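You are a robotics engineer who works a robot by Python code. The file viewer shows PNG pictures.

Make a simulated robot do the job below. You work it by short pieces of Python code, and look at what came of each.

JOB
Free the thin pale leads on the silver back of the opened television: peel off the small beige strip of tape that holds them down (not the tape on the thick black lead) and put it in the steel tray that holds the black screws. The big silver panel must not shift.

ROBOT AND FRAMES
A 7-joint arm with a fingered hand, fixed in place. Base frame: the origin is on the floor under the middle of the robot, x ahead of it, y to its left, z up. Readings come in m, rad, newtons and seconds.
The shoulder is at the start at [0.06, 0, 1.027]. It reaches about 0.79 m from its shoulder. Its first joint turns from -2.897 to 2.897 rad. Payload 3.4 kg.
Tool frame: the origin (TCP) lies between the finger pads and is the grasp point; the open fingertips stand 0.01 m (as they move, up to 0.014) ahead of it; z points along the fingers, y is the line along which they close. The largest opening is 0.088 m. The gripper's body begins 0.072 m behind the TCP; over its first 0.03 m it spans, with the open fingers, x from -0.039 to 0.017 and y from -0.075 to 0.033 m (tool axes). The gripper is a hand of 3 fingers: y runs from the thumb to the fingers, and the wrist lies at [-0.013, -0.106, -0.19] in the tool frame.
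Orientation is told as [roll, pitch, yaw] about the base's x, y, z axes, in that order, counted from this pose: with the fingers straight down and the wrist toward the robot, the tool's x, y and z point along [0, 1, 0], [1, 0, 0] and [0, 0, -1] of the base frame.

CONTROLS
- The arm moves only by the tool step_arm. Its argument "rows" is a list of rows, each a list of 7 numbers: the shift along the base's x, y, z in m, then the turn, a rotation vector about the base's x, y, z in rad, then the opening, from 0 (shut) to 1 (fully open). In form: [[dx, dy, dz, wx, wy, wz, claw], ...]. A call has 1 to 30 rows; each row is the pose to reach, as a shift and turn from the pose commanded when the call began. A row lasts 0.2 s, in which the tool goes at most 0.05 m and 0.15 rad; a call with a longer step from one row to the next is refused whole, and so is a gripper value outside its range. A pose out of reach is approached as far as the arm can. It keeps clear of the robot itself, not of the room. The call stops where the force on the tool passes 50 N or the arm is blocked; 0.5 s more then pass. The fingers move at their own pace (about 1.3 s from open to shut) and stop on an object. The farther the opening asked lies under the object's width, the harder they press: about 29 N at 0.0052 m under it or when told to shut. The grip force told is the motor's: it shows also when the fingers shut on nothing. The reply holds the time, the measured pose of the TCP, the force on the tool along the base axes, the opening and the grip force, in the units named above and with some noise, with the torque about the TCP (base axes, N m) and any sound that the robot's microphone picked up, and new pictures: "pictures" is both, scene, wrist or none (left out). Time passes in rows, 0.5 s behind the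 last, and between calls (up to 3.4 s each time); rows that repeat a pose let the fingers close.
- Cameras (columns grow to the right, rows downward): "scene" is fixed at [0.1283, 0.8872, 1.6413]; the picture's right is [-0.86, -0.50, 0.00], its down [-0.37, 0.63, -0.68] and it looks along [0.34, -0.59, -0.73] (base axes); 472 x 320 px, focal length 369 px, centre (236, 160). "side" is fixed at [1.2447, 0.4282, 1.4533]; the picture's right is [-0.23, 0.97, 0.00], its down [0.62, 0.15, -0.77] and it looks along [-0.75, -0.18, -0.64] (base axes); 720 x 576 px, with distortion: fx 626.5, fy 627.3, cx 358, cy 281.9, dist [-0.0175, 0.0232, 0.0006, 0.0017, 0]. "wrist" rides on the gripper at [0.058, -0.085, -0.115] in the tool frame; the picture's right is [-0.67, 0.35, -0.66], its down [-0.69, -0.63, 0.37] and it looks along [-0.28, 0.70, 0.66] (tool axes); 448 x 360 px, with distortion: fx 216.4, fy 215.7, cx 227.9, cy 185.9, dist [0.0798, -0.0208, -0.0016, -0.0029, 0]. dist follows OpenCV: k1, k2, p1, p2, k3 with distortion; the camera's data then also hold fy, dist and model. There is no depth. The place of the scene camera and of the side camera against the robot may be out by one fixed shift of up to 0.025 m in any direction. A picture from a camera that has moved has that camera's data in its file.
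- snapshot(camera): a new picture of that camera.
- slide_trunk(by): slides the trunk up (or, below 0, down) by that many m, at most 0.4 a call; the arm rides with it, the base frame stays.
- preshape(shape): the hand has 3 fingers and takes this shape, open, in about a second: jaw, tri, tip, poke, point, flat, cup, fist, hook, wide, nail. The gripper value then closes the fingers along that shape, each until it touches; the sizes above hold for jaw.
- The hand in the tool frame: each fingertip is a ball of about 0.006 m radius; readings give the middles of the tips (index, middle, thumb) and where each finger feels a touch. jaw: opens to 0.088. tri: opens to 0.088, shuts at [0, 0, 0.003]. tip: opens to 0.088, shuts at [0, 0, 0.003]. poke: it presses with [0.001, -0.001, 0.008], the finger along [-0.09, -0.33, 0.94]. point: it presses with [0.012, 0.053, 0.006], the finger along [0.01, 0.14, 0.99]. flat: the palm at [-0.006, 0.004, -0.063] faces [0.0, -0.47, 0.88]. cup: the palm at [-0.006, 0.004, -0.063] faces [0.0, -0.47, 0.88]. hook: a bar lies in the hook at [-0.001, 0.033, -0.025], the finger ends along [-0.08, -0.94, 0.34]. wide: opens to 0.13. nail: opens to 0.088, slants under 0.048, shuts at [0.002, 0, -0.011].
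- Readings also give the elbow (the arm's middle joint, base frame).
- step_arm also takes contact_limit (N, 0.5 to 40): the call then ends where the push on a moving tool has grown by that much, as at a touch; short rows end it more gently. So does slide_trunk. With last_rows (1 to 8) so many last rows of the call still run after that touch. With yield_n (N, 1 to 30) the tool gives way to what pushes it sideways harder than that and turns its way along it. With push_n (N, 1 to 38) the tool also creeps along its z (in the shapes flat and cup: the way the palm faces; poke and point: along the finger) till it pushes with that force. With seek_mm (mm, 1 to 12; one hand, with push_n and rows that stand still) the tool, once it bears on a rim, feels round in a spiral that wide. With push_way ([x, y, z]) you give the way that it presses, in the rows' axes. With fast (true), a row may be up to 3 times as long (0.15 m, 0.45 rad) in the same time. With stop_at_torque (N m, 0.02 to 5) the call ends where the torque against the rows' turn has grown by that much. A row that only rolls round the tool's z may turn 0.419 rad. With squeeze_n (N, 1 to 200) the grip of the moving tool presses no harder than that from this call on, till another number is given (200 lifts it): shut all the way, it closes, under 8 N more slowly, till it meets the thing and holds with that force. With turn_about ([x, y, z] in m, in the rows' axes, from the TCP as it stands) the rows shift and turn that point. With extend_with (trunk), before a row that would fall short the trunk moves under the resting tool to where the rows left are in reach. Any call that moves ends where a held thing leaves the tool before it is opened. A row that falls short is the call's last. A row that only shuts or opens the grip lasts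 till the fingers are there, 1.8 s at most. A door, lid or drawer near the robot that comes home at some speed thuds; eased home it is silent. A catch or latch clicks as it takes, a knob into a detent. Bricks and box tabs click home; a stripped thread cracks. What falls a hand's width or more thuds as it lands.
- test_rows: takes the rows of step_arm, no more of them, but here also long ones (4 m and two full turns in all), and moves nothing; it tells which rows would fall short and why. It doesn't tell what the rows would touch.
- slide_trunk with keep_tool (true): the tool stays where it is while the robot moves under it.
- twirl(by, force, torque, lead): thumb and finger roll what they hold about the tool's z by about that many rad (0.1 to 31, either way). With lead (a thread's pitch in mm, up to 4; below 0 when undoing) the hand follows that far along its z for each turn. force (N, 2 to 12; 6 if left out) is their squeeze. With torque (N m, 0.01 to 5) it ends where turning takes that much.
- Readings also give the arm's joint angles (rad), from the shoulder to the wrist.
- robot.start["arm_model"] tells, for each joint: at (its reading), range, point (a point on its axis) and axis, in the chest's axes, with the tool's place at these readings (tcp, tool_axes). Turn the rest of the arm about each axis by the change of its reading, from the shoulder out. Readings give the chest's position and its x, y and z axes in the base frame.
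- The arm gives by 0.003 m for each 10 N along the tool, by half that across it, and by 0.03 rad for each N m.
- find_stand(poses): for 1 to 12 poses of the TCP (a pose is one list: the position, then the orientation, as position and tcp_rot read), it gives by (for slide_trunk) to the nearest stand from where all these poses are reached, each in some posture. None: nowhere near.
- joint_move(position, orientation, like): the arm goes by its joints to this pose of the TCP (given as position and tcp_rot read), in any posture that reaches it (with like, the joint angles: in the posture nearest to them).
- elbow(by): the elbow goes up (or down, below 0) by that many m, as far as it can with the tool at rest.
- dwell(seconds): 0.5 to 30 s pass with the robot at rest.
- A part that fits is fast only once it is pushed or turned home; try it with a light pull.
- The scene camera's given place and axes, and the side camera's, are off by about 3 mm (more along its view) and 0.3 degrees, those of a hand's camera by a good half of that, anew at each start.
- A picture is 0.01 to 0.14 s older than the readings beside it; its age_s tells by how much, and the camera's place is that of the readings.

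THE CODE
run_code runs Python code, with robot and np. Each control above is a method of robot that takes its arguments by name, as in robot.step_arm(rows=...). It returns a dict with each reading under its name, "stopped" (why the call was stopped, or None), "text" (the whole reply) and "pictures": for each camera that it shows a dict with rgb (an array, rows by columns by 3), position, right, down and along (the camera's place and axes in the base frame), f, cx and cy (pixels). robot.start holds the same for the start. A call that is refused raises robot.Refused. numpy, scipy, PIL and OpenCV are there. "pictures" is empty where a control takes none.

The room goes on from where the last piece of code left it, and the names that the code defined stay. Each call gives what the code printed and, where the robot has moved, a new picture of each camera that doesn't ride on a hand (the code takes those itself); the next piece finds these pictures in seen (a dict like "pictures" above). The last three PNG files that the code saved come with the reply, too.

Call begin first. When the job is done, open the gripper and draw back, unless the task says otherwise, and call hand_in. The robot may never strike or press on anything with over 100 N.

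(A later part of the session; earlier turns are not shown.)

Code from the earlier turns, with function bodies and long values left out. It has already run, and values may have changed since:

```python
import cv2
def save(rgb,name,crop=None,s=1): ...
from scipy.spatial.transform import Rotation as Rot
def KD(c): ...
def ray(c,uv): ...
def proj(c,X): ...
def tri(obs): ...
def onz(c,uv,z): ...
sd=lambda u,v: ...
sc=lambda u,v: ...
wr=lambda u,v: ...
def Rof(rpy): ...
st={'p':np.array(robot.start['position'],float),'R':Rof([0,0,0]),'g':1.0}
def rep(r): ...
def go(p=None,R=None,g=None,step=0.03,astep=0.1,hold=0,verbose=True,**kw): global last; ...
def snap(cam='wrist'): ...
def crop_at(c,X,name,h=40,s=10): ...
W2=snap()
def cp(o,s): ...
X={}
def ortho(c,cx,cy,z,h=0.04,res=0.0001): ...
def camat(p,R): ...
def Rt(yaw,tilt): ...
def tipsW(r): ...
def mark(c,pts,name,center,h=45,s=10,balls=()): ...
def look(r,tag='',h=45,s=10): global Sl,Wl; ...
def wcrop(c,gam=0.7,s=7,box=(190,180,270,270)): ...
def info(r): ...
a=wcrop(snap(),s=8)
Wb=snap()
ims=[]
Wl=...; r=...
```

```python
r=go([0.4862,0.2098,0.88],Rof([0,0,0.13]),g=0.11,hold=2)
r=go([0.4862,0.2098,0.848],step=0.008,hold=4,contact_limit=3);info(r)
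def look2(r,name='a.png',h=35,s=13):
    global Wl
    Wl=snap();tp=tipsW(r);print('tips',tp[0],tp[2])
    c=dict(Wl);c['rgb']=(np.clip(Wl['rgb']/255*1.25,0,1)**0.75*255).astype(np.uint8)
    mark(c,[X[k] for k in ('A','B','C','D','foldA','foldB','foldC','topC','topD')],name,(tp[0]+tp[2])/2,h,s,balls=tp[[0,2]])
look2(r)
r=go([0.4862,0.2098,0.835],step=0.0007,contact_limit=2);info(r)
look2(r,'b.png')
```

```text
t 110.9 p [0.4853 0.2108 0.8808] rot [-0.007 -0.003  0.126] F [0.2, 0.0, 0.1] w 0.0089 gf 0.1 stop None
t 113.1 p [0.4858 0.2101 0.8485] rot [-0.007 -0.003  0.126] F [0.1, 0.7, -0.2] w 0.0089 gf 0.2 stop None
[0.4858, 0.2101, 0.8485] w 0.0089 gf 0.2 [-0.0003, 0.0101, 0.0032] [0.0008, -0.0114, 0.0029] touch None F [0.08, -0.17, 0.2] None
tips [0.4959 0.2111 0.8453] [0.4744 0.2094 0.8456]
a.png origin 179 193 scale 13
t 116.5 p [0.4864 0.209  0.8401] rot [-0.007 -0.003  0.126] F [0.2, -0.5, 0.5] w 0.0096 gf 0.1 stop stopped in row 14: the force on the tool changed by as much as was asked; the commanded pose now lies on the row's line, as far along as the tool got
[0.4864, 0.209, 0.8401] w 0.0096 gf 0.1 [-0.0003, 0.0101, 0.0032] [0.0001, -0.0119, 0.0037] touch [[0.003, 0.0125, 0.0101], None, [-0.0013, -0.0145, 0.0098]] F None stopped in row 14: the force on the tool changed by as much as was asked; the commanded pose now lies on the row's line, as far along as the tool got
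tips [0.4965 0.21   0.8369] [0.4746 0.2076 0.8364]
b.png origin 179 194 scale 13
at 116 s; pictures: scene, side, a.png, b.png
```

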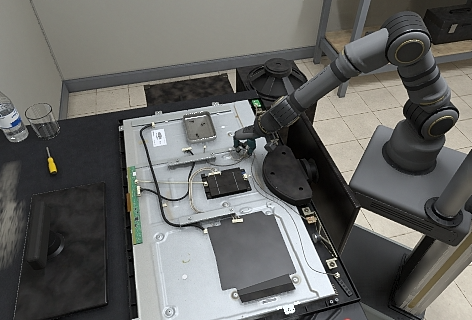

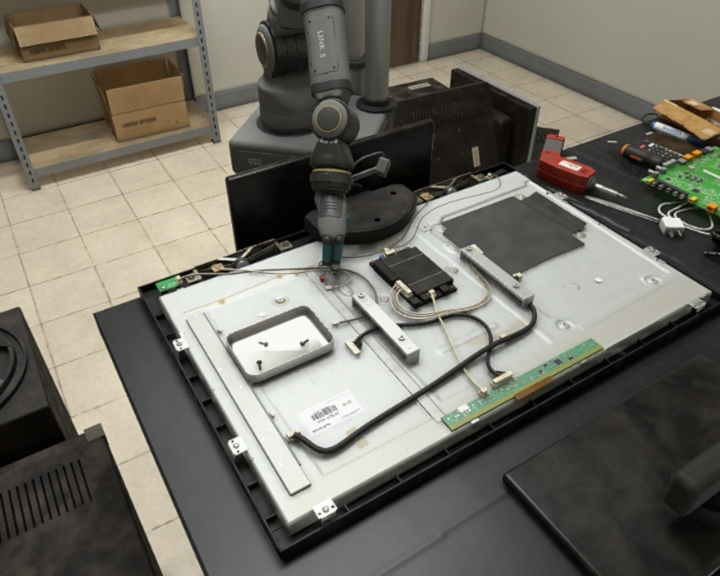

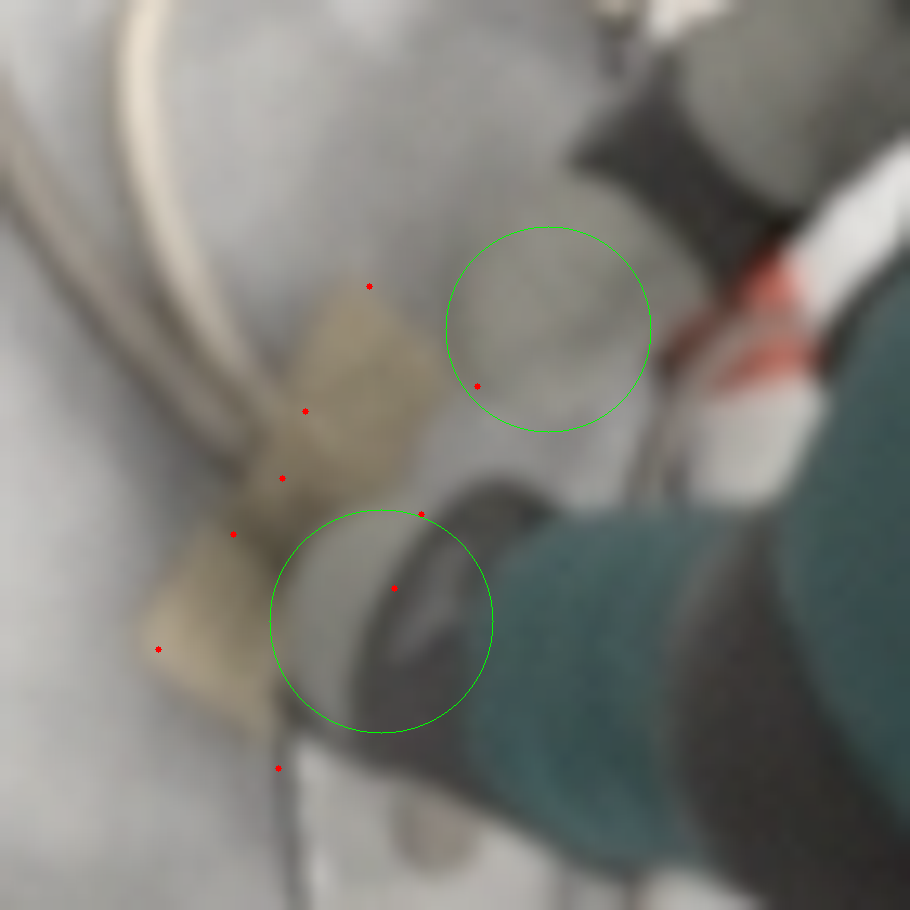

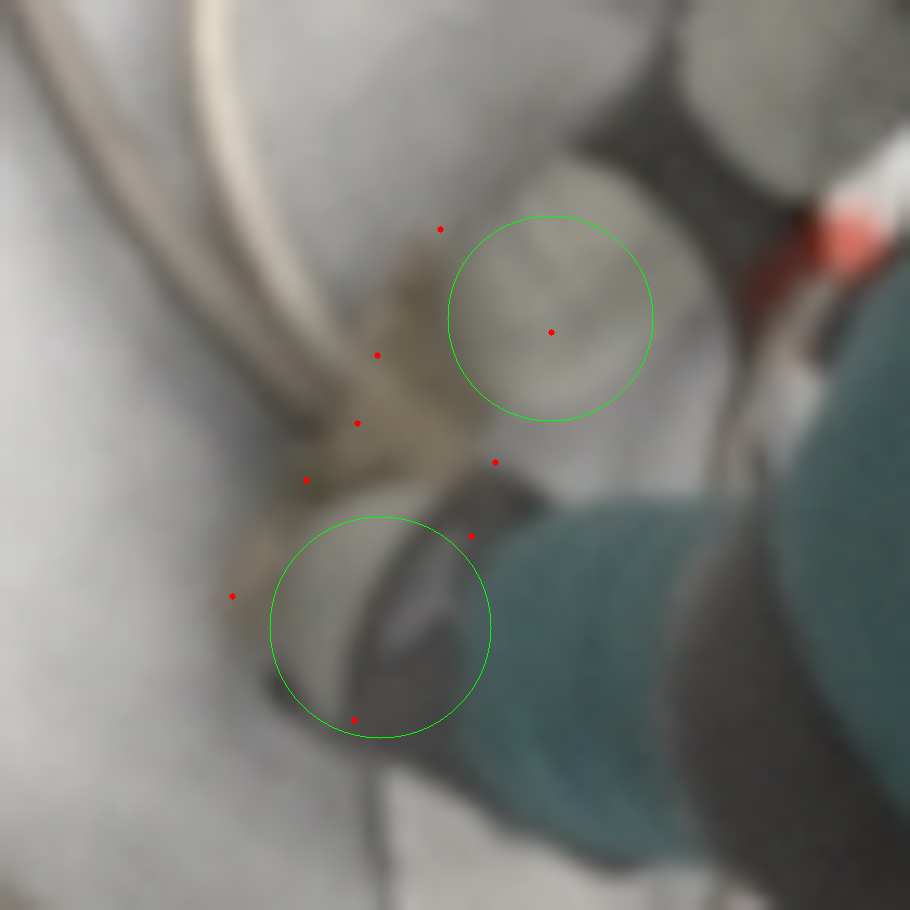

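```python
r=robot.step_arm(rows=[[0,0,0,0,0,0,0.11]]*4,push_n=2.5);info(r)
r=robot.step_arm(rows=[[0,0,0,0,0,0,0]]*10,push_n=3,squeeze_n=7);info(r)
look2(r)
st['p']=np.array(r['position']);st['g']=0
```

```text
[0.4858, 0.212, 0.8404] w 0.0078 gf 0.0 [-0.0004, 0.0113, 0.0045] [0.0001, -0.0119, 0.0037] touch [[0.0028, 0.0138, 0.0114], None, None] F [-0.6, -0.38, 1.92] None
[0.4856, 0.2116, 0.8411] w 0.0 gf 7.4 [0.0019, -0.0012, 0.002] [-0.0022, -0.0035, 0.0029] touch None F [-0.89, 0.5, 3.42] None
tips [0.4842 0.2133 0.8391] [0.4824 0.209  0.8382]
a.png origin 179 194 scale 13
at 120 s; pictures: scene, side, a.png
```

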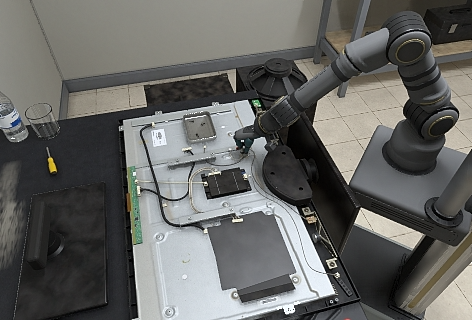

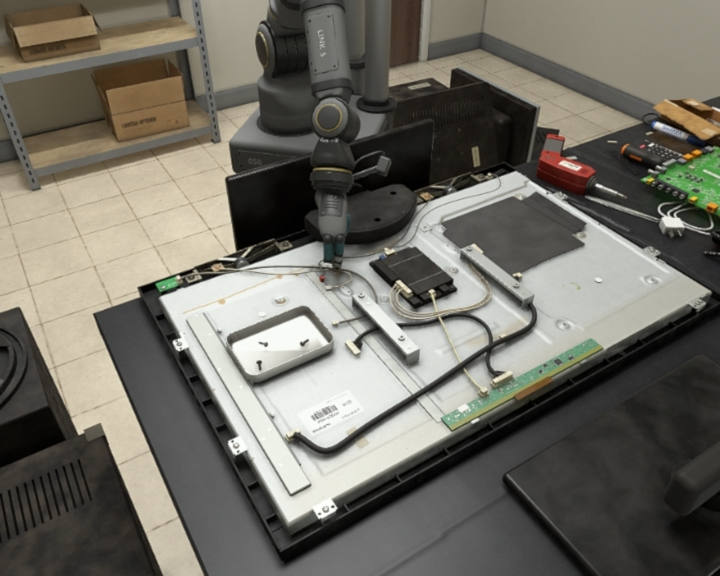

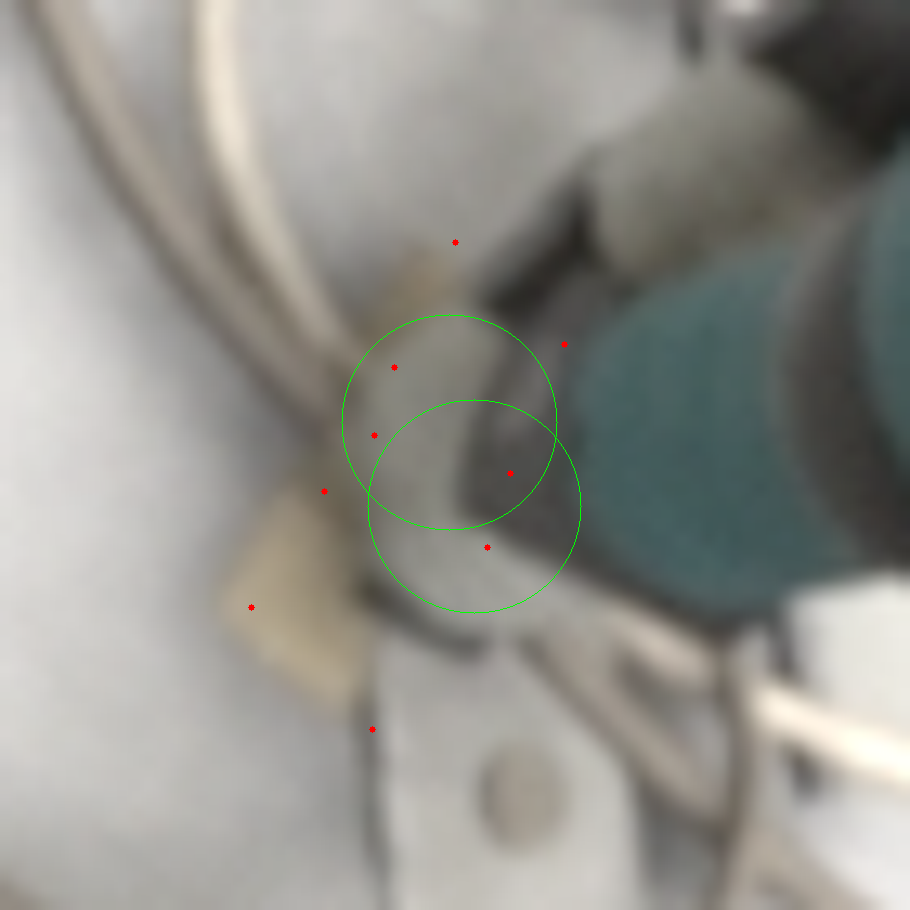

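```python
for i in range(3):
    r=robot.step_arm(rows=[[0,0,0.001,0,0,0,0]]+[[0,0,0.002,0,0,0,0]]*3);info(r)
st['p']=np.array(r['position'])
r=go(st['p']+[0,0,0.012],step=0.004,hold=2);info(r)
look2(r,h=45,s=10)
```

```text
[0.4862, 0.2109, 0.8422] w 0.0 gf 6.8 [0.0019, -0.0012, 0.002] [-0.0022, -0.0035, 0.0029] touch None F [-0.2, 0.36, 0.97] None
[0.4846, 0.2119, 0.8444] w 0.0 gf 6.7 [0.0025, 0.0013, 0.0025] [-0.0009, -0.0036, 0.0027] touch None F [-0.12, -0.03, 0.19] None
[0.4867, 0.2116, 0.8453] w 0.0 gf 7.5 [0.0025, 0.0013, 0.0025] [-0.0013, -0.0019, 0.0017] touch None F [-0.05, 0.17, 0.06] None
t 126.4 p [0.4863 0.2106 0.858 ] rot [-0.007 -0.003  0.126] F [0.4, 0.7, -0.4] w 0.0 gf 6.8 stop None
[0.4863, 0.2106, 0.858] w 0.0 gf 6.8 [0.0024, -0.0008, 0.0018] [-0.0039, -0.0022, 0.0016] touch None F [0.41, 0.0, 0.19] None
tips [0.4852 0.2129 0.8562] [0.4846 0.2064 0.8564]
a.png origin 170 183 scale 10
at 127 s; pictures: scene, side, a.png
```

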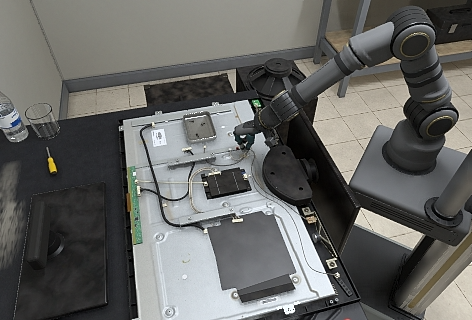

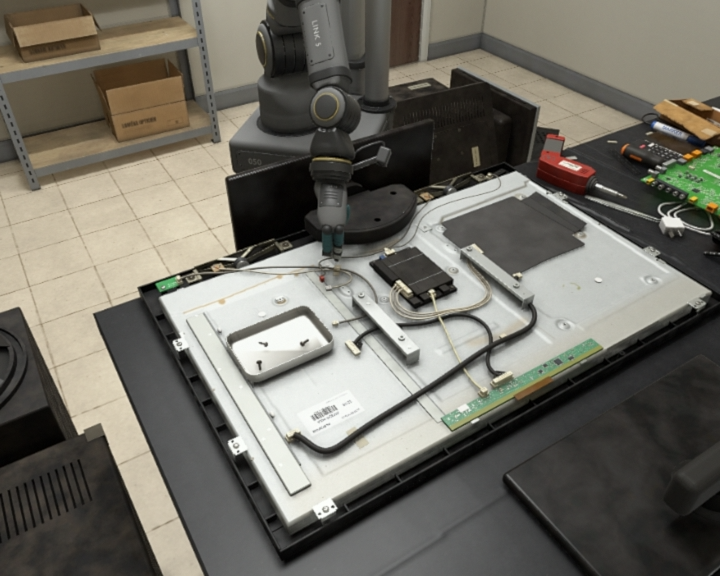

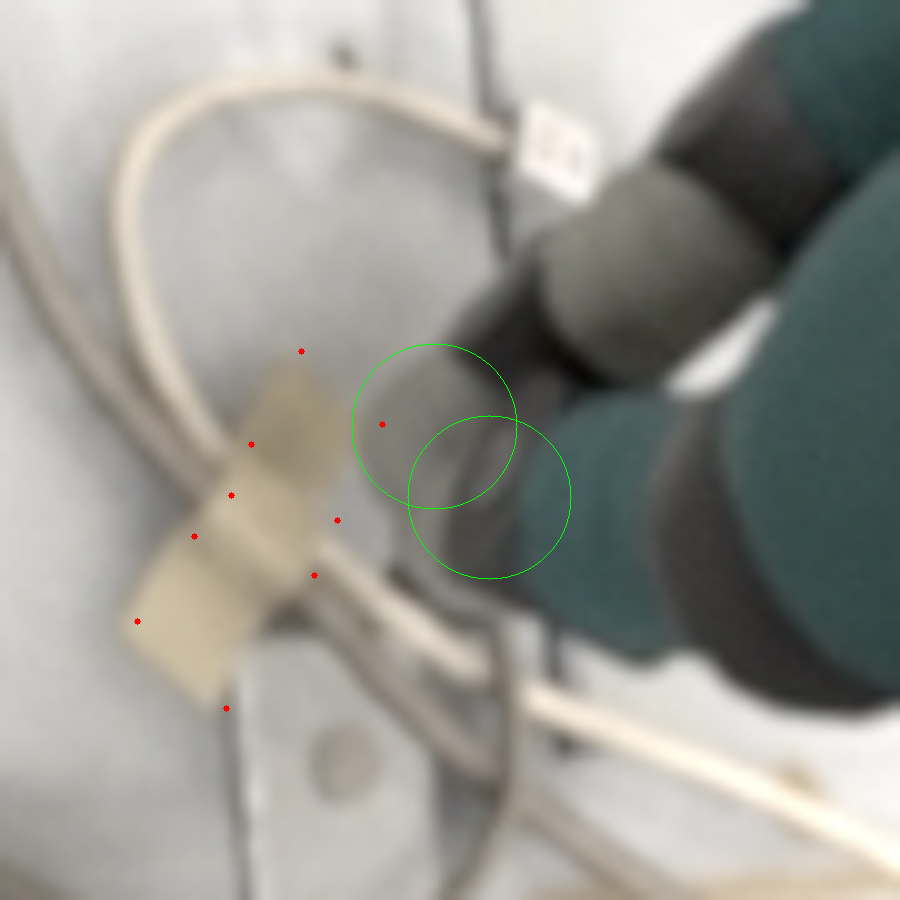

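```python
r=go([0.52,0.19,0.89],g=0.3)
r=go([0.56,0.185,0.88],Rof([0,0,-1.44]),g=0.3)
r=robot.preshape(shape='nail');st['g']=1
r=go(g=0.15,hold=5);info(r)
def Rn_(yaw,tilt,roll): return Rof([0,0,yaw])@Rot.from_rotvec([-tilt,0,0]).as_matrix()@Rot.from_rotvec([0,roll,0]).as_matrix()
NT=np.array([0.0012,-0.0098,-0.0035])
def touchtest(xy,R,g,push=3,z0=0.835,zend=0.8255):
    p=np.array([xy[0],xy[1],z0])-R@NT
    go(p+[0,0,0.004],R,g=g,step=0.012,verbose=False)
    go(p,hold=2,verbose=False,contact_limit=3)
    r=go(p+[0,0,zend-z0],step=0.0008,contact_limit=2,verbose=False)
    r=robot.step_arm(rows=[[0,0,0,0,0,0,g]]*8,push_n=push);info(r)
    st['p']=np.array(r['position'])
    if r.get('touch'):
        for i,t in enumerate(r['touch']):
            if t is not None: print('  touch',i,np.array(t)-r['fingertips'][i],np.array(r['position'])+Rof(r['tcp_rot'])@t)
    return r
for roll in (0,-0.1,-0.2):
    print('roll',roll)
    r=touchtest([0.562,0.19],Rn_(-1.44,0.12,roll),0.15,push=4)
    if roll==-0.1:
        Sl=snap('side');save(Sl['rgb'],'a.png',(270,255,350,320),12)
    go(st['p']+[0,0,0.008],verbose=False)
```

```text
t 129.8 p [0.5193 0.1895 0.8901] rot [-0.009 -0.001  0.126] F [0.2, 0.3, -0.1] w 0.0255 gf 0.0 stop None
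t 133.6 p [0.5587 0.1862 0.8804] rot [-0.004 -0.001 -1.442] F [0.0, -0.3, 0.4] w 0.0264 gf 0.1 stop None
t 137.4 p [0.5587 0.1861 0.8804] rot [-0.004 -0.001 -1.44 ] F [1.2, -0.3, 0.0] w 0.0124 gf 0.0 stop None
[0.5587, 0.1861, 0.8804] w 0.0124 gf 0.0 [0.0025, 0.0111, -0.0103] [0.0019, -0.0141, -0.0111] touch None F [-0.07, 0.03, -0.02] None
roll 0
[0.5608, 0.1792, 0.8266] w 0.013 gf 0.1 [0.0025, 0.0111, -0.0103] [0.0025, -0.0131, -0.0114] touch [None, None, [0.0007, -0.0138, -0.0062]] F [0.55, 0.89, 3.23] None
  touch 2 [-0.0018 -0.0007  0.0052] [0.5597 0.1936 0.8311]
roll -0.1
[0.5608, 0.1779, 0.8252] w 0.0133 gf 0.0 [0.0025, 0.0111, -0.0103] [0.0025, -0.0132, -0.0115] touch [None, None, [0.0034, -0.0144, -0.006]] F [0.05, 0.8, 3.54] None
  touch 2 [ 0.0009 -0.0012  0.0055] [0.5627 0.1933 0.8291]
roll -0.2
[0.5584, 0.178, 0.8262] w 0.0131 gf 0.0 [0.0025, 0.0111, -0.0103] [0.0018, -0.013, -0.0116] touch [None, None, [0.0054, -0.0145, -0.006]] F [0.37, 0.71, 3.25] None
  touch 2 [ 0.0036 -0.0015  0.0056] [0.5623 0.1937 0.8299]
at 157 s; pictures: scene, side, a.png
```

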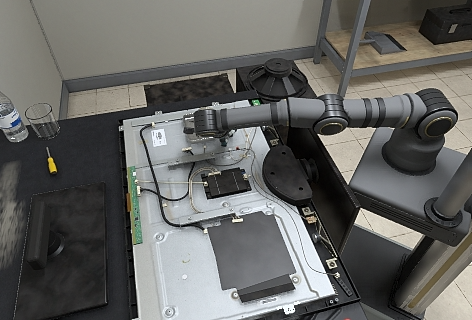

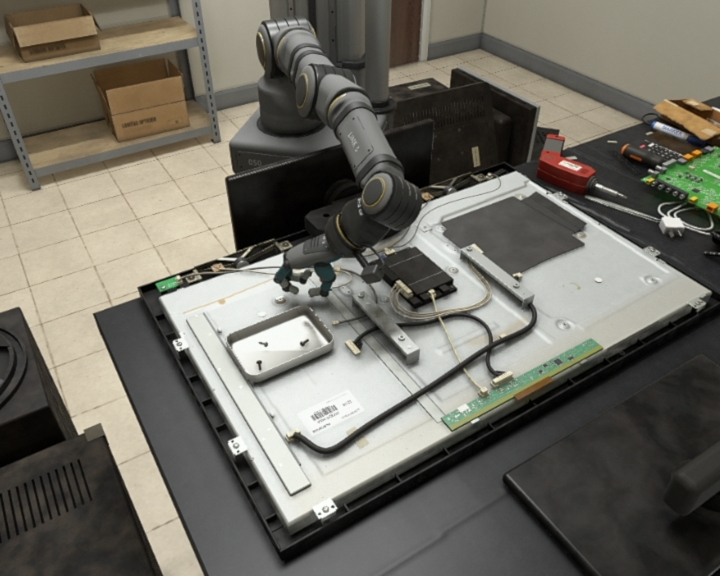

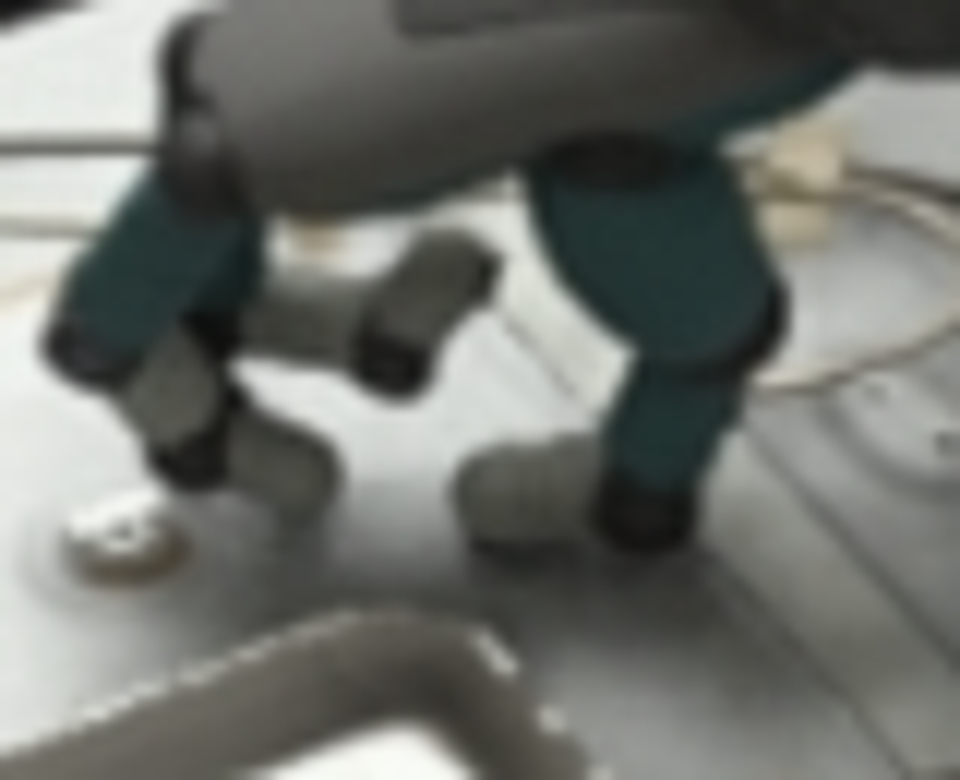

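```python
ims=[]
for tilt,g in ((0.08,0.15),(0.04,0.15),(0.04,0.33),(0.08,0.33)):
    print('tilt',tilt,g)
    NT=np.array([0.0012,-0.0035-0.042*g,-0.0035])
    r=touchtest([0.56,0.195],Rn_(-1.44,tilt,-0.07),g,push=3)
    Sl=snap('side');ims.append(cv2.resize(Sl['rgb'][270:315,278:343],None,fx=10,fy=10,interpolation=cv2.INTER_CUBIC))
    go(st['p']+[0,0,0.008],verbose=False)
save(np.vstack([np.hstack(ims[:2]),np.hstack(ims[2:])]),'a.png')
```

```text
tilt 0.08 0.15
[0.5598, 0.1853, 0.8263] w 0.0128 gf 0.0 [0.0025, 0.0111, -0.0103] [0.0018, -0.0133, -0.0115] touch [None, None, [0.0002, -0.0144, -0.0048]] F [0.02, 0.73, 2.54] None
  touch 2 [-0.0016 -0.0011  0.0067] [0.5579 0.1999 0.83  ]
tilt 0.04 0.15
[0.5603, 0.1868, 0.825] w 0.0134 gf 0.1 [0.0021, 0.0119, -0.0099] [0.0019, -0.0133, -0.0116] touch [None, None, [-0.0002, -0.0118, -0.0051]] F [0.14, -0.41, 2.59] None
  touch 2 [-0.0021  0.0015  0.0065] [0.5583 0.1986 0.8296]
tilt 0.04 0.33
[0.5611, 0.1751, 0.8251] w 0.0283 gf 0.0 [0.0013, 0.019, -0.0103] [0.001, -0.0215, -0.0111] touch [None, None, [-0.0017, -0.0188, -0.005]] F [0.45, 0.33, 2.76] None
  touch 2 [-0.0027  0.0027  0.0061] [0.5567 0.1937 0.8293]
tilt 0.08 0.33
[0.561, 0.1778, 0.8271] w 0.0287 gf 0.1 [0.0013, 0.019, -0.0103] [0.0013, -0.0211, -0.0108] touch [None, None, [-0.0011, -0.0226, -0.0049]] F [0.33, 0.42, 3.18] None
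  touch 2 [-0.0024 -0.0015  0.0059] [0.5568 0.2004 0.8302]
at 185 s; pictures: scene, side, a.png
```

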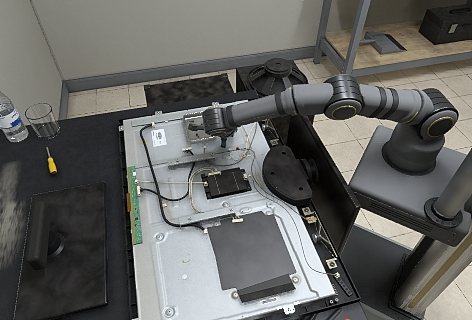

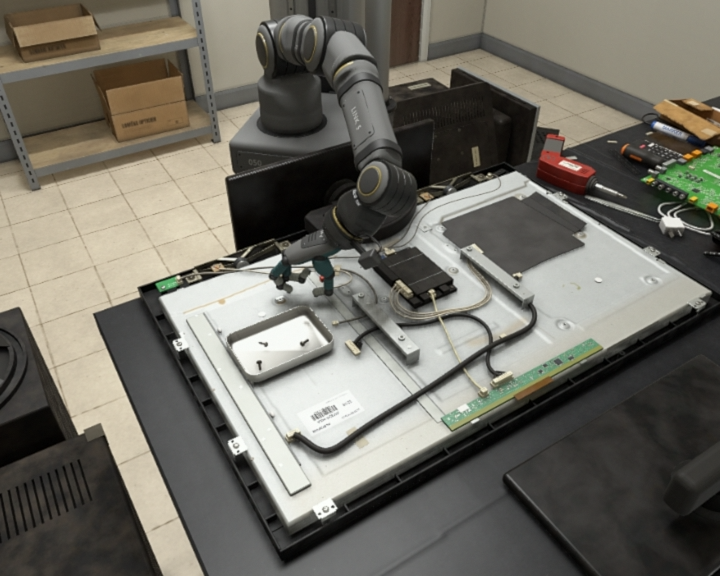

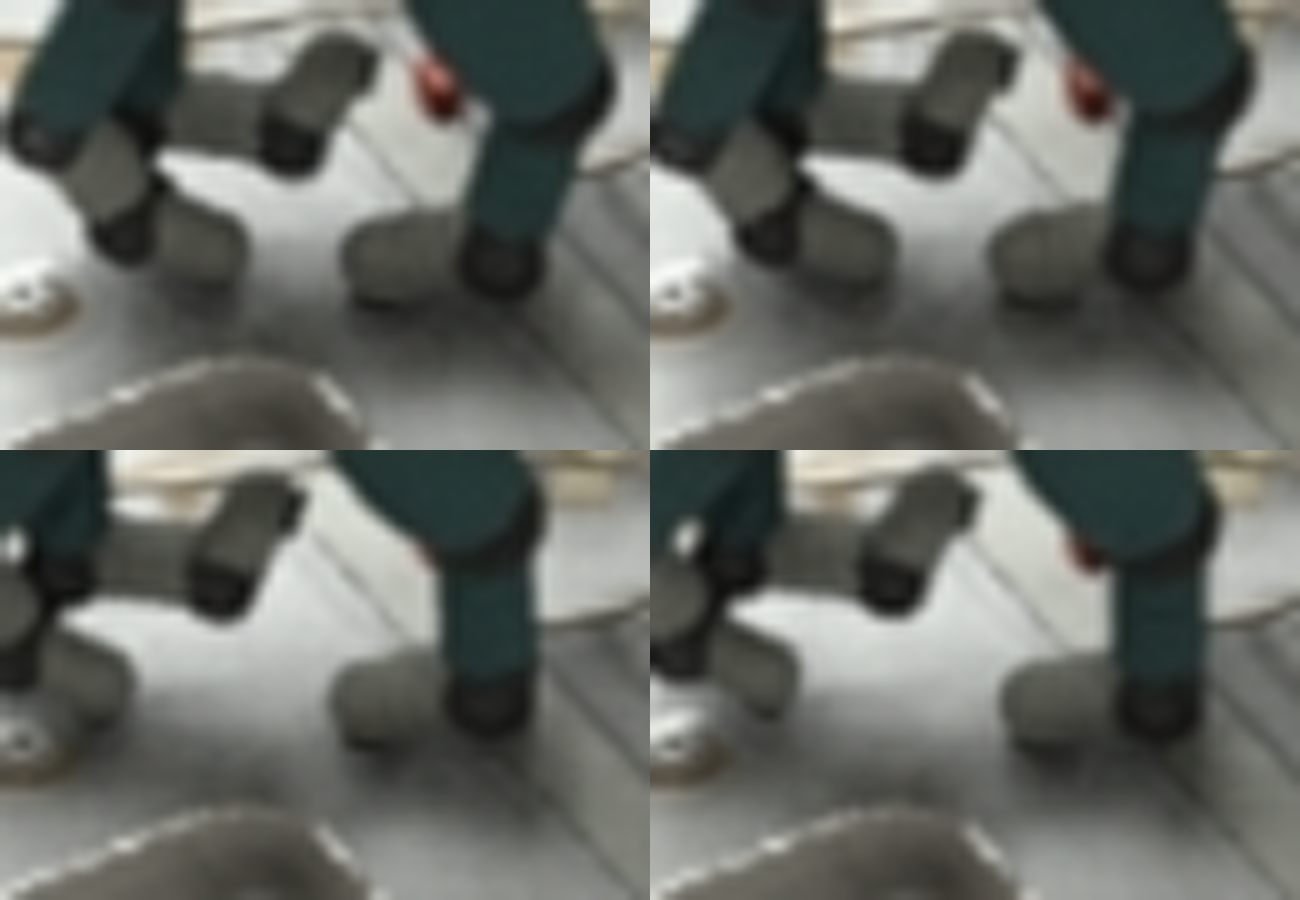

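```python
g=0.38
NT=np.array([0.0012,-0.0035-0.042*g,-0.0040])
R=Rn_(0.10,0.03,-0.09)
r=go([0.54,0.19,0.885],g=g)
r=go([0.49,0.21,0.885],R)
r=go([0.49,0.21,0.85],R,step=0.015)
r=touchtest([0.4690,0.2085],R,g,push=3)
look2(r,h=42,s=11)
Cl=snap('scene');save(Cl['rgb'],'c.png',(215,125,275,175),15)
```

```text
t 185.6 p [0.5378 0.1909 0.8813] rot [ 0.04  -0.08  -1.442] F [-0.2, -0.1, 0.4] w 0.0316 gf 0.0 stop None
t 189.4 p [0.4899 0.2104 0.8832] rot [ 0.021 -0.031  0.1  ] F [0.3, -0.8, -0.8] w 0.0316 gf 0.0 stop None
t 191.3 p [0.4921 0.2104 0.8475] rot [ 0.023 -0.031  0.099] F [-0.5, -0.3, -0.2] w 0.0316 gf 0.0 stop None
[0.489, 0.2089, 0.8252] w 0.0334 gf 0.0 [0.002, 0.0232, -0.0099] [0.0005, -0.023, -0.0114] touch [None, None, [-0.0012, -0.0205, -0.0045]] F [-0.3, -0.12, 2.81] None
  touch 2 [-0.0017  0.0025  0.0069] [0.4686 0.2056 0.8291]
tips [0.5116 0.2129 0.8358] [0.4658 0.2068 0.8359]
a.png origin 183 177 scale 11
at 197 s; pictures: scene, side, a.png, c.png
```

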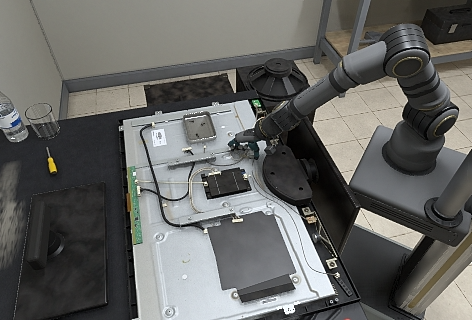

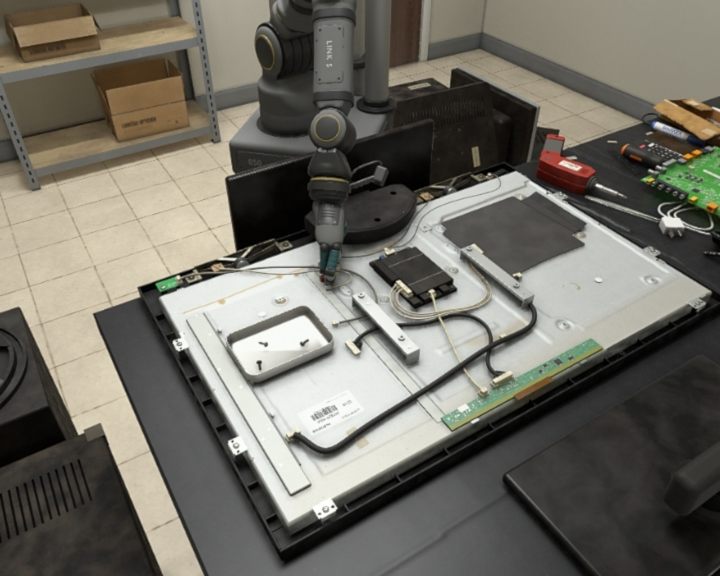

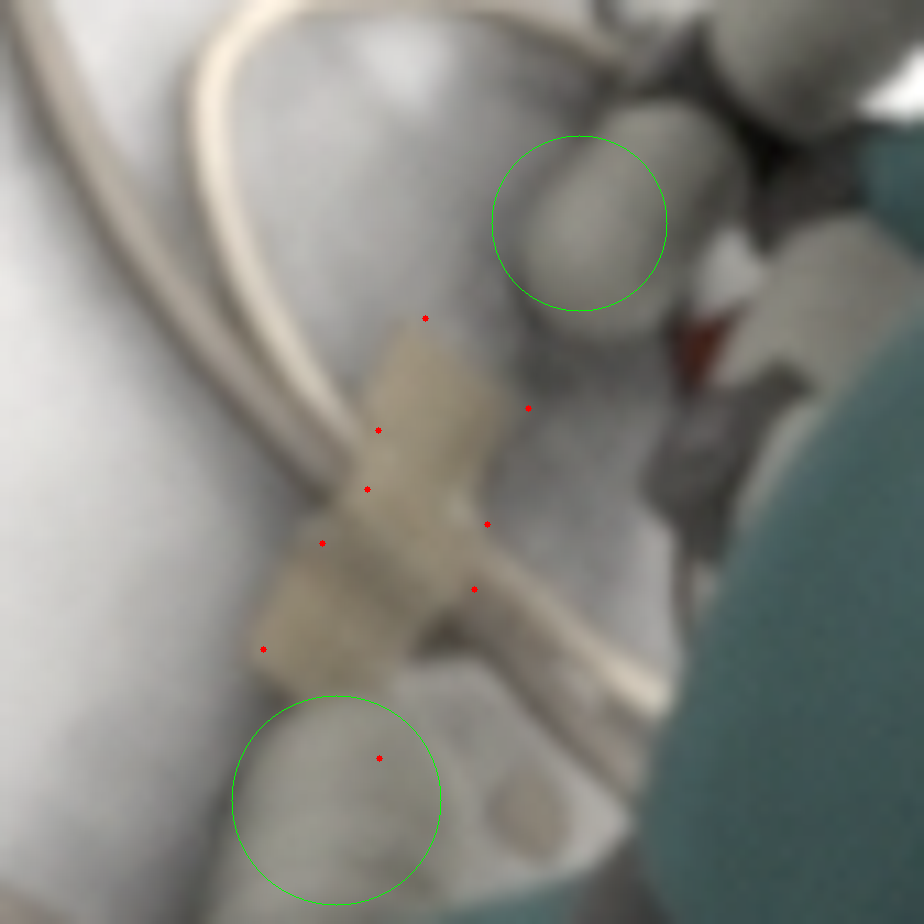

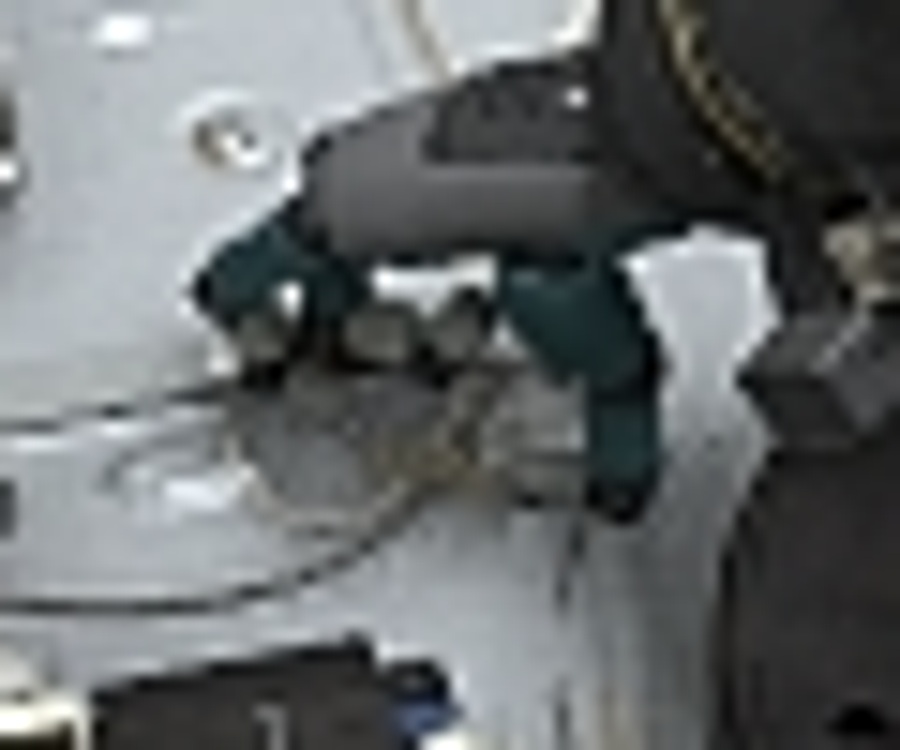

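```python
def sync(r):
    st['p']=np.array(r['position'],float);st['R']=Rof(r['tcp_rot'])
print(r['tcp_rot']);sync(r)
r=go(st['p']+[0,0,0.008],step=0.004)
R=Rn_(0.10,0.03,-0.065)
r=touchtest([0.4690,0.2090],R,g,push=3);print(r['tcp_rot'])
look2(r,h=42,s=11)
```

```text
[0.023, -0.029, 0.099]
t 197.9 p [0.489  0.2093 0.8323] rot [ 0.023 -0.031  0.099] F [0.5, -1.1, -1.0] w 0.0338 gf 0.1 stop None
[0.4896, 0.2109, 0.8248] w 0.0331 gf 0.1 [0.0006, 0.0233, -0.0118] [0.0012, -0.0237, -0.0105] touch [None, None, [0.0038, -0.0222, -0.0047]] F [-0.13, 0.14, 2.64] None
  touch 2 [0.0026 0.0015 0.0058] [0.467  0.2127 0.8286]
[-0.067, -0.027, 0.102]
tips [0.5123 0.2146 0.8372] [0.4656 0.2103 0.8346]
a.png origin 184 176 scale 11
at 204 s; pictures: scene, side, a.png
```

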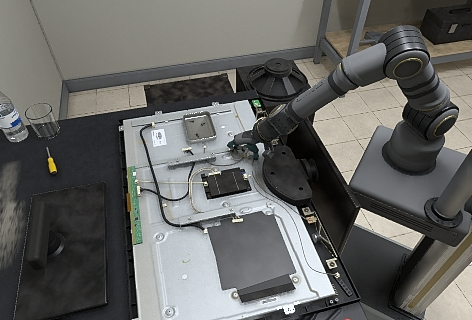

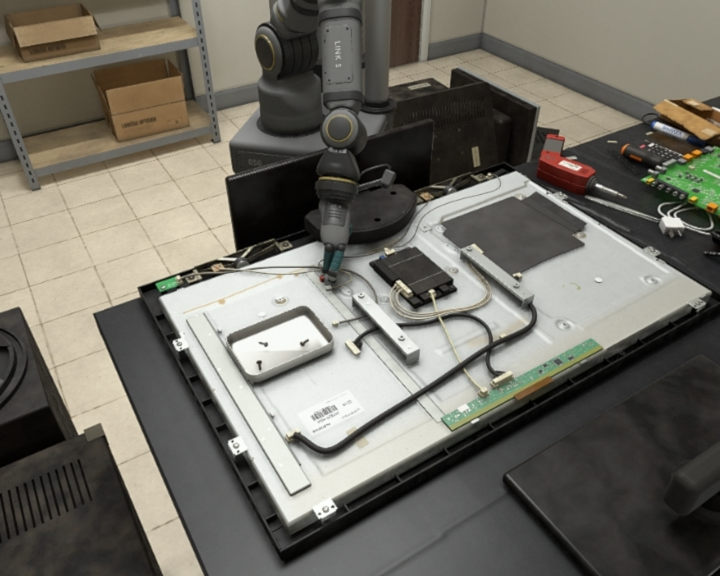

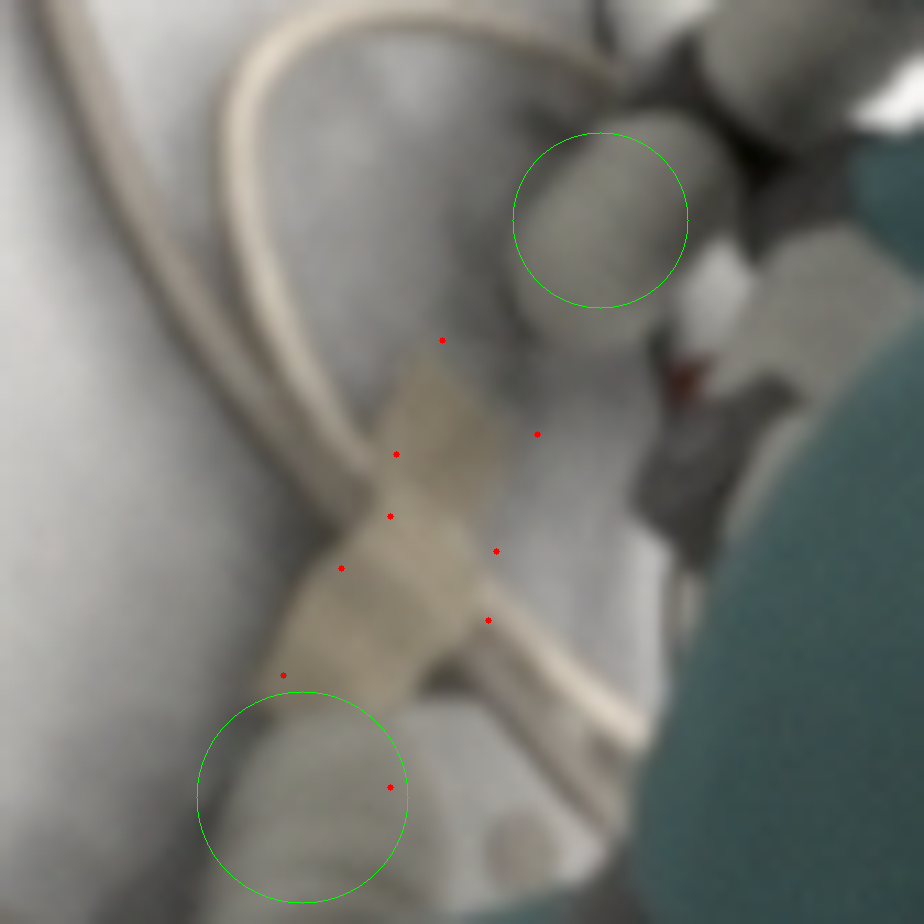

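```python
r=robot.step_arm(rows=[[0,-0.0004,0,0.018,0.0018,0,g],[0,-0.0008,0,0.036,0.0036,0,g]]+[[0,-0.0008,0,0.036,0.0036,0,g]]*5,push_n=3.5);info(r);print(r['tcp_rot'])
ims=[]
def tinfo(r):
    t=r.get('touch');ft=np.array(r['fingertips']);p=np.array(r['position']);R=Rof(r['tcp_rot'])
    s='p %s w %.4f gf %.1f F %s thumb %s'%(p,r['width'],r['grasp_force'],r.get('mean force'),p+R@ft[2])
    if t:
        for i,x in enumerate(t):
            if x is not None: s+=' | t%d rel %s z %.4f'%(i,(np.array(x)-ft[i])*1000,(p+R@x)[2])
    print(s,r['stopped'] or '')
for i in range(6):
    r=robot.step_arm(rows=[[0.0005,0.00005,0,0,0,0,g]]+[[0.001,0.0001,0,0,0,0,g]]*5,push_n=3.5);tinfo(r)
    ims.append(wcrop(snap(),s=5,box=(185,185,265,275)))
    if r['stopped'] or abs(r['mean force'][0])>6:break
while len(ims)%3: ims.append(ims[0]*0)
save(np.vstack([np.hstack(ims[i:i+3]) for i in range(0,len(ims),3)]),'a.png')
sync(r)
```

```text
[0.4895, 0.21, 0.8243] w 0.0336 gf 0.0 [0.001, 0.0219, -0.0105] [0.0005, -0.0238, -0.0123] touch [[0.004, 0.0194, -0.0046], None, [0.001, -0.0247, -0.0047]] F [-0.15, 0.55, 3.42] None
[-0.035, -0.031, 0.102]
p [0.4889 0.2088 0.8266] w 0.0335 gf 0.1 F [-0.29, 0.76, 3.49] thumb [0.4657 0.2072 0.8372] | t2 rel [-0.1  0.3  6.9] z 0.8303 
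p [0.4921 0.2094 0.8255] w 0.0335 gf 0.0 F [-0.7, 0.22, 3.58] thumb [0.4689 0.2078 0.8361] | t2 rel [-0.4 -0.2  6.2] z 0.8299 
p [0.4903 0.2088 0.8258] w 0.0338 gf 0.0 F [-1.27, -0.57, 3.69] thumb [0.4661 0.2078 0.838 ] | t2 rel [-0.1  1.1  7.7] z 0.8303 
p [0.4908 0.2091 0.8258] w 0.0340 gf 0.2 F [-1.04, -0.46, 3.49] thumb [0.4666 0.2081 0.8379] | t2 rel [0.  1.5 8.4] z 0.8296 
p [0.4927 0.2098 0.8266] w 0.0339 gf 0.1 F [-1.81, -0.42, 3.82] thumb [0.4684 0.2084 0.8374] | t2 rel [-1.6  2.5  6.1] z 0.8315 
p [0.4931 0.2095 0.8266] w 0.0344 gf 0.0 F [-4.43, -1.12, 3.36] thumb [0.4682 0.209  0.8364] | t2 rel [-2.8  3.5  5.8] z 0.8308
at 215 s; pictures: scene, side, a.png
```

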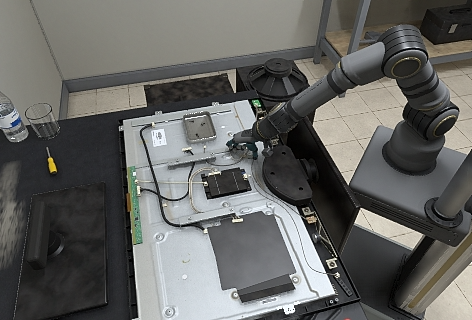

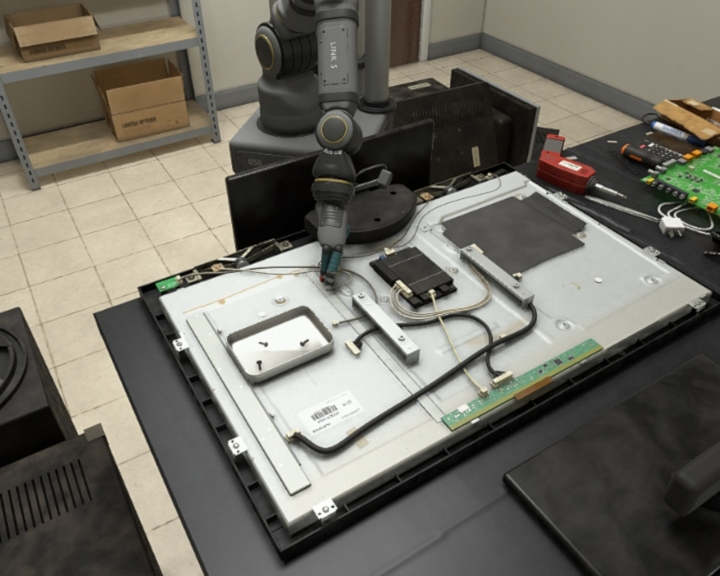

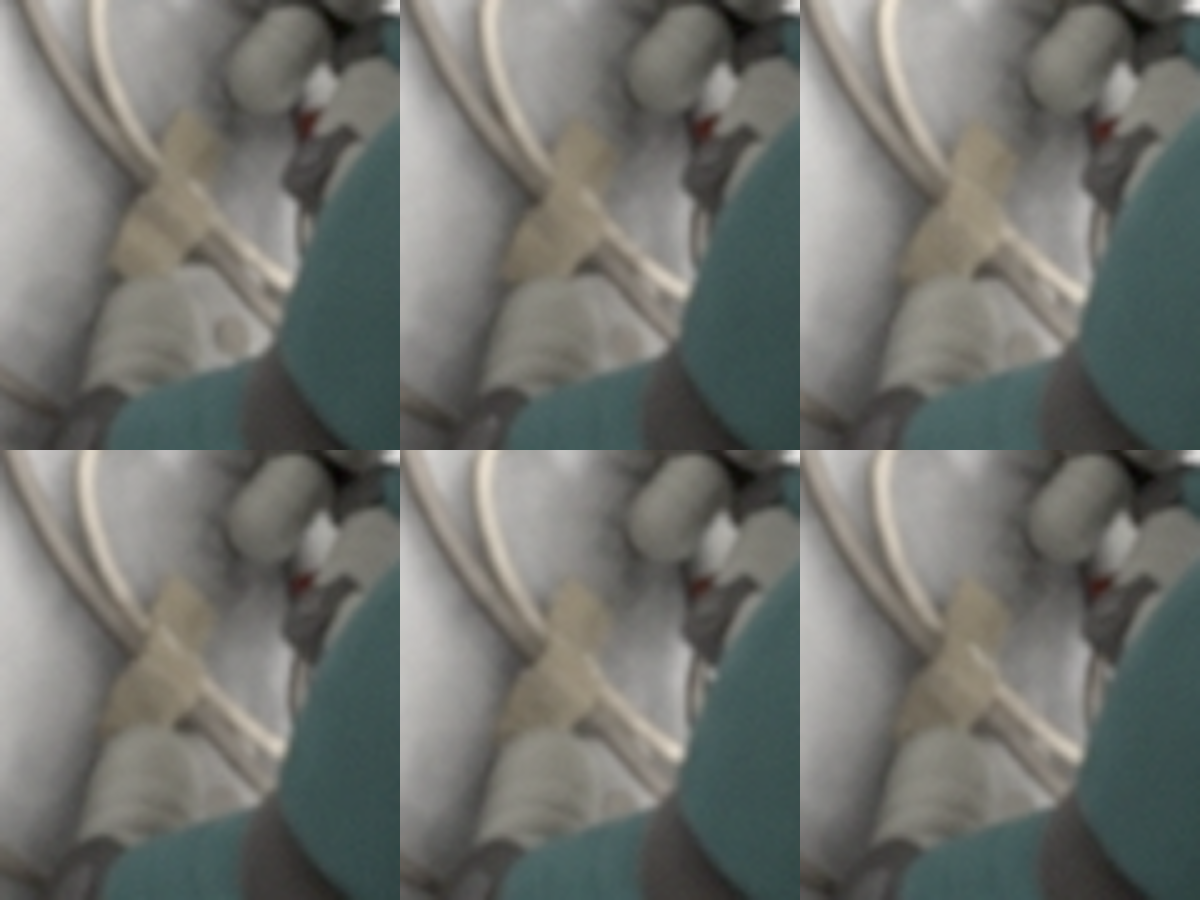

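```python
ims=[]
for i in range(6):
    r=robot.step_arm(rows=[[0.0003,0.00004,0,0,0,0,g]]+[[0.0006,0.00008,0,0,0,0,g]]*5,push_n=4.5);tinfo(r)
    ims.append(wcrop(snap(),s=5,box=(185,185,265,275)))
    if r['stopped'] or abs(r['mean force'][0])>10.5 or abs(r['mean force'][0])<2.5:break
while len(ims)%3: ims.append(ims[0]*0)
save(np.vstack([np.hstack(ims[i:i+3]) for i in range(0,len(ims),3)]),'a.png')
sync(r)
```

```text
p [0.4931 0.2095 0.8263] w 0.0347 gf 0.1 F [-6.07, -0.99, 3.75] thumb [0.4683 0.2099 0.8378] | t2 rel [-3.3  3.6  7. ] z 0.8311 
p [0.4936 0.2089 0.8252] w 0.0347 gf 0.1 F [-8.81, -1.93, 5.14] thumb [0.4688 0.2093 0.8367] | t2 rel [-3.6  3.3  7.6] z 0.8294 
p [0.493  0.21   0.8268] w 0.0346 gf 0.0 F [-8.41, -1.26, 4.92] thumb [0.4667 0.2101 0.8369] | t2 rel [-3.3  4.9  7.8] z 0.8294 
p [0.4945 0.2083 0.8253] w 0.0355 gf 0.0 F [-8.99, -2.0, 3.58] thumb [0.4681 0.2085 0.8353] | t2 rel [-3.7  5.6  5.8] z 0.8298 
p [0.4949 0.2085 0.8254] w 0.0357 gf 0.0 F [-9.18, -1.91, 4.87] thumb [0.4686 0.2086 0.8355] | t2 rel [-2.6  4.4  7.4] z 0.8283 
p [0.4989 0.2107 0.8242] w 0.0343 gf 0.1 F [-2.84, -1.14, 2.52] thumb [0.4752 0.21   0.8351] | t2 rel [ 0.1 -0.8  6.3] z 0.8287
at 224 s; pictures: scene, side, a.png
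```

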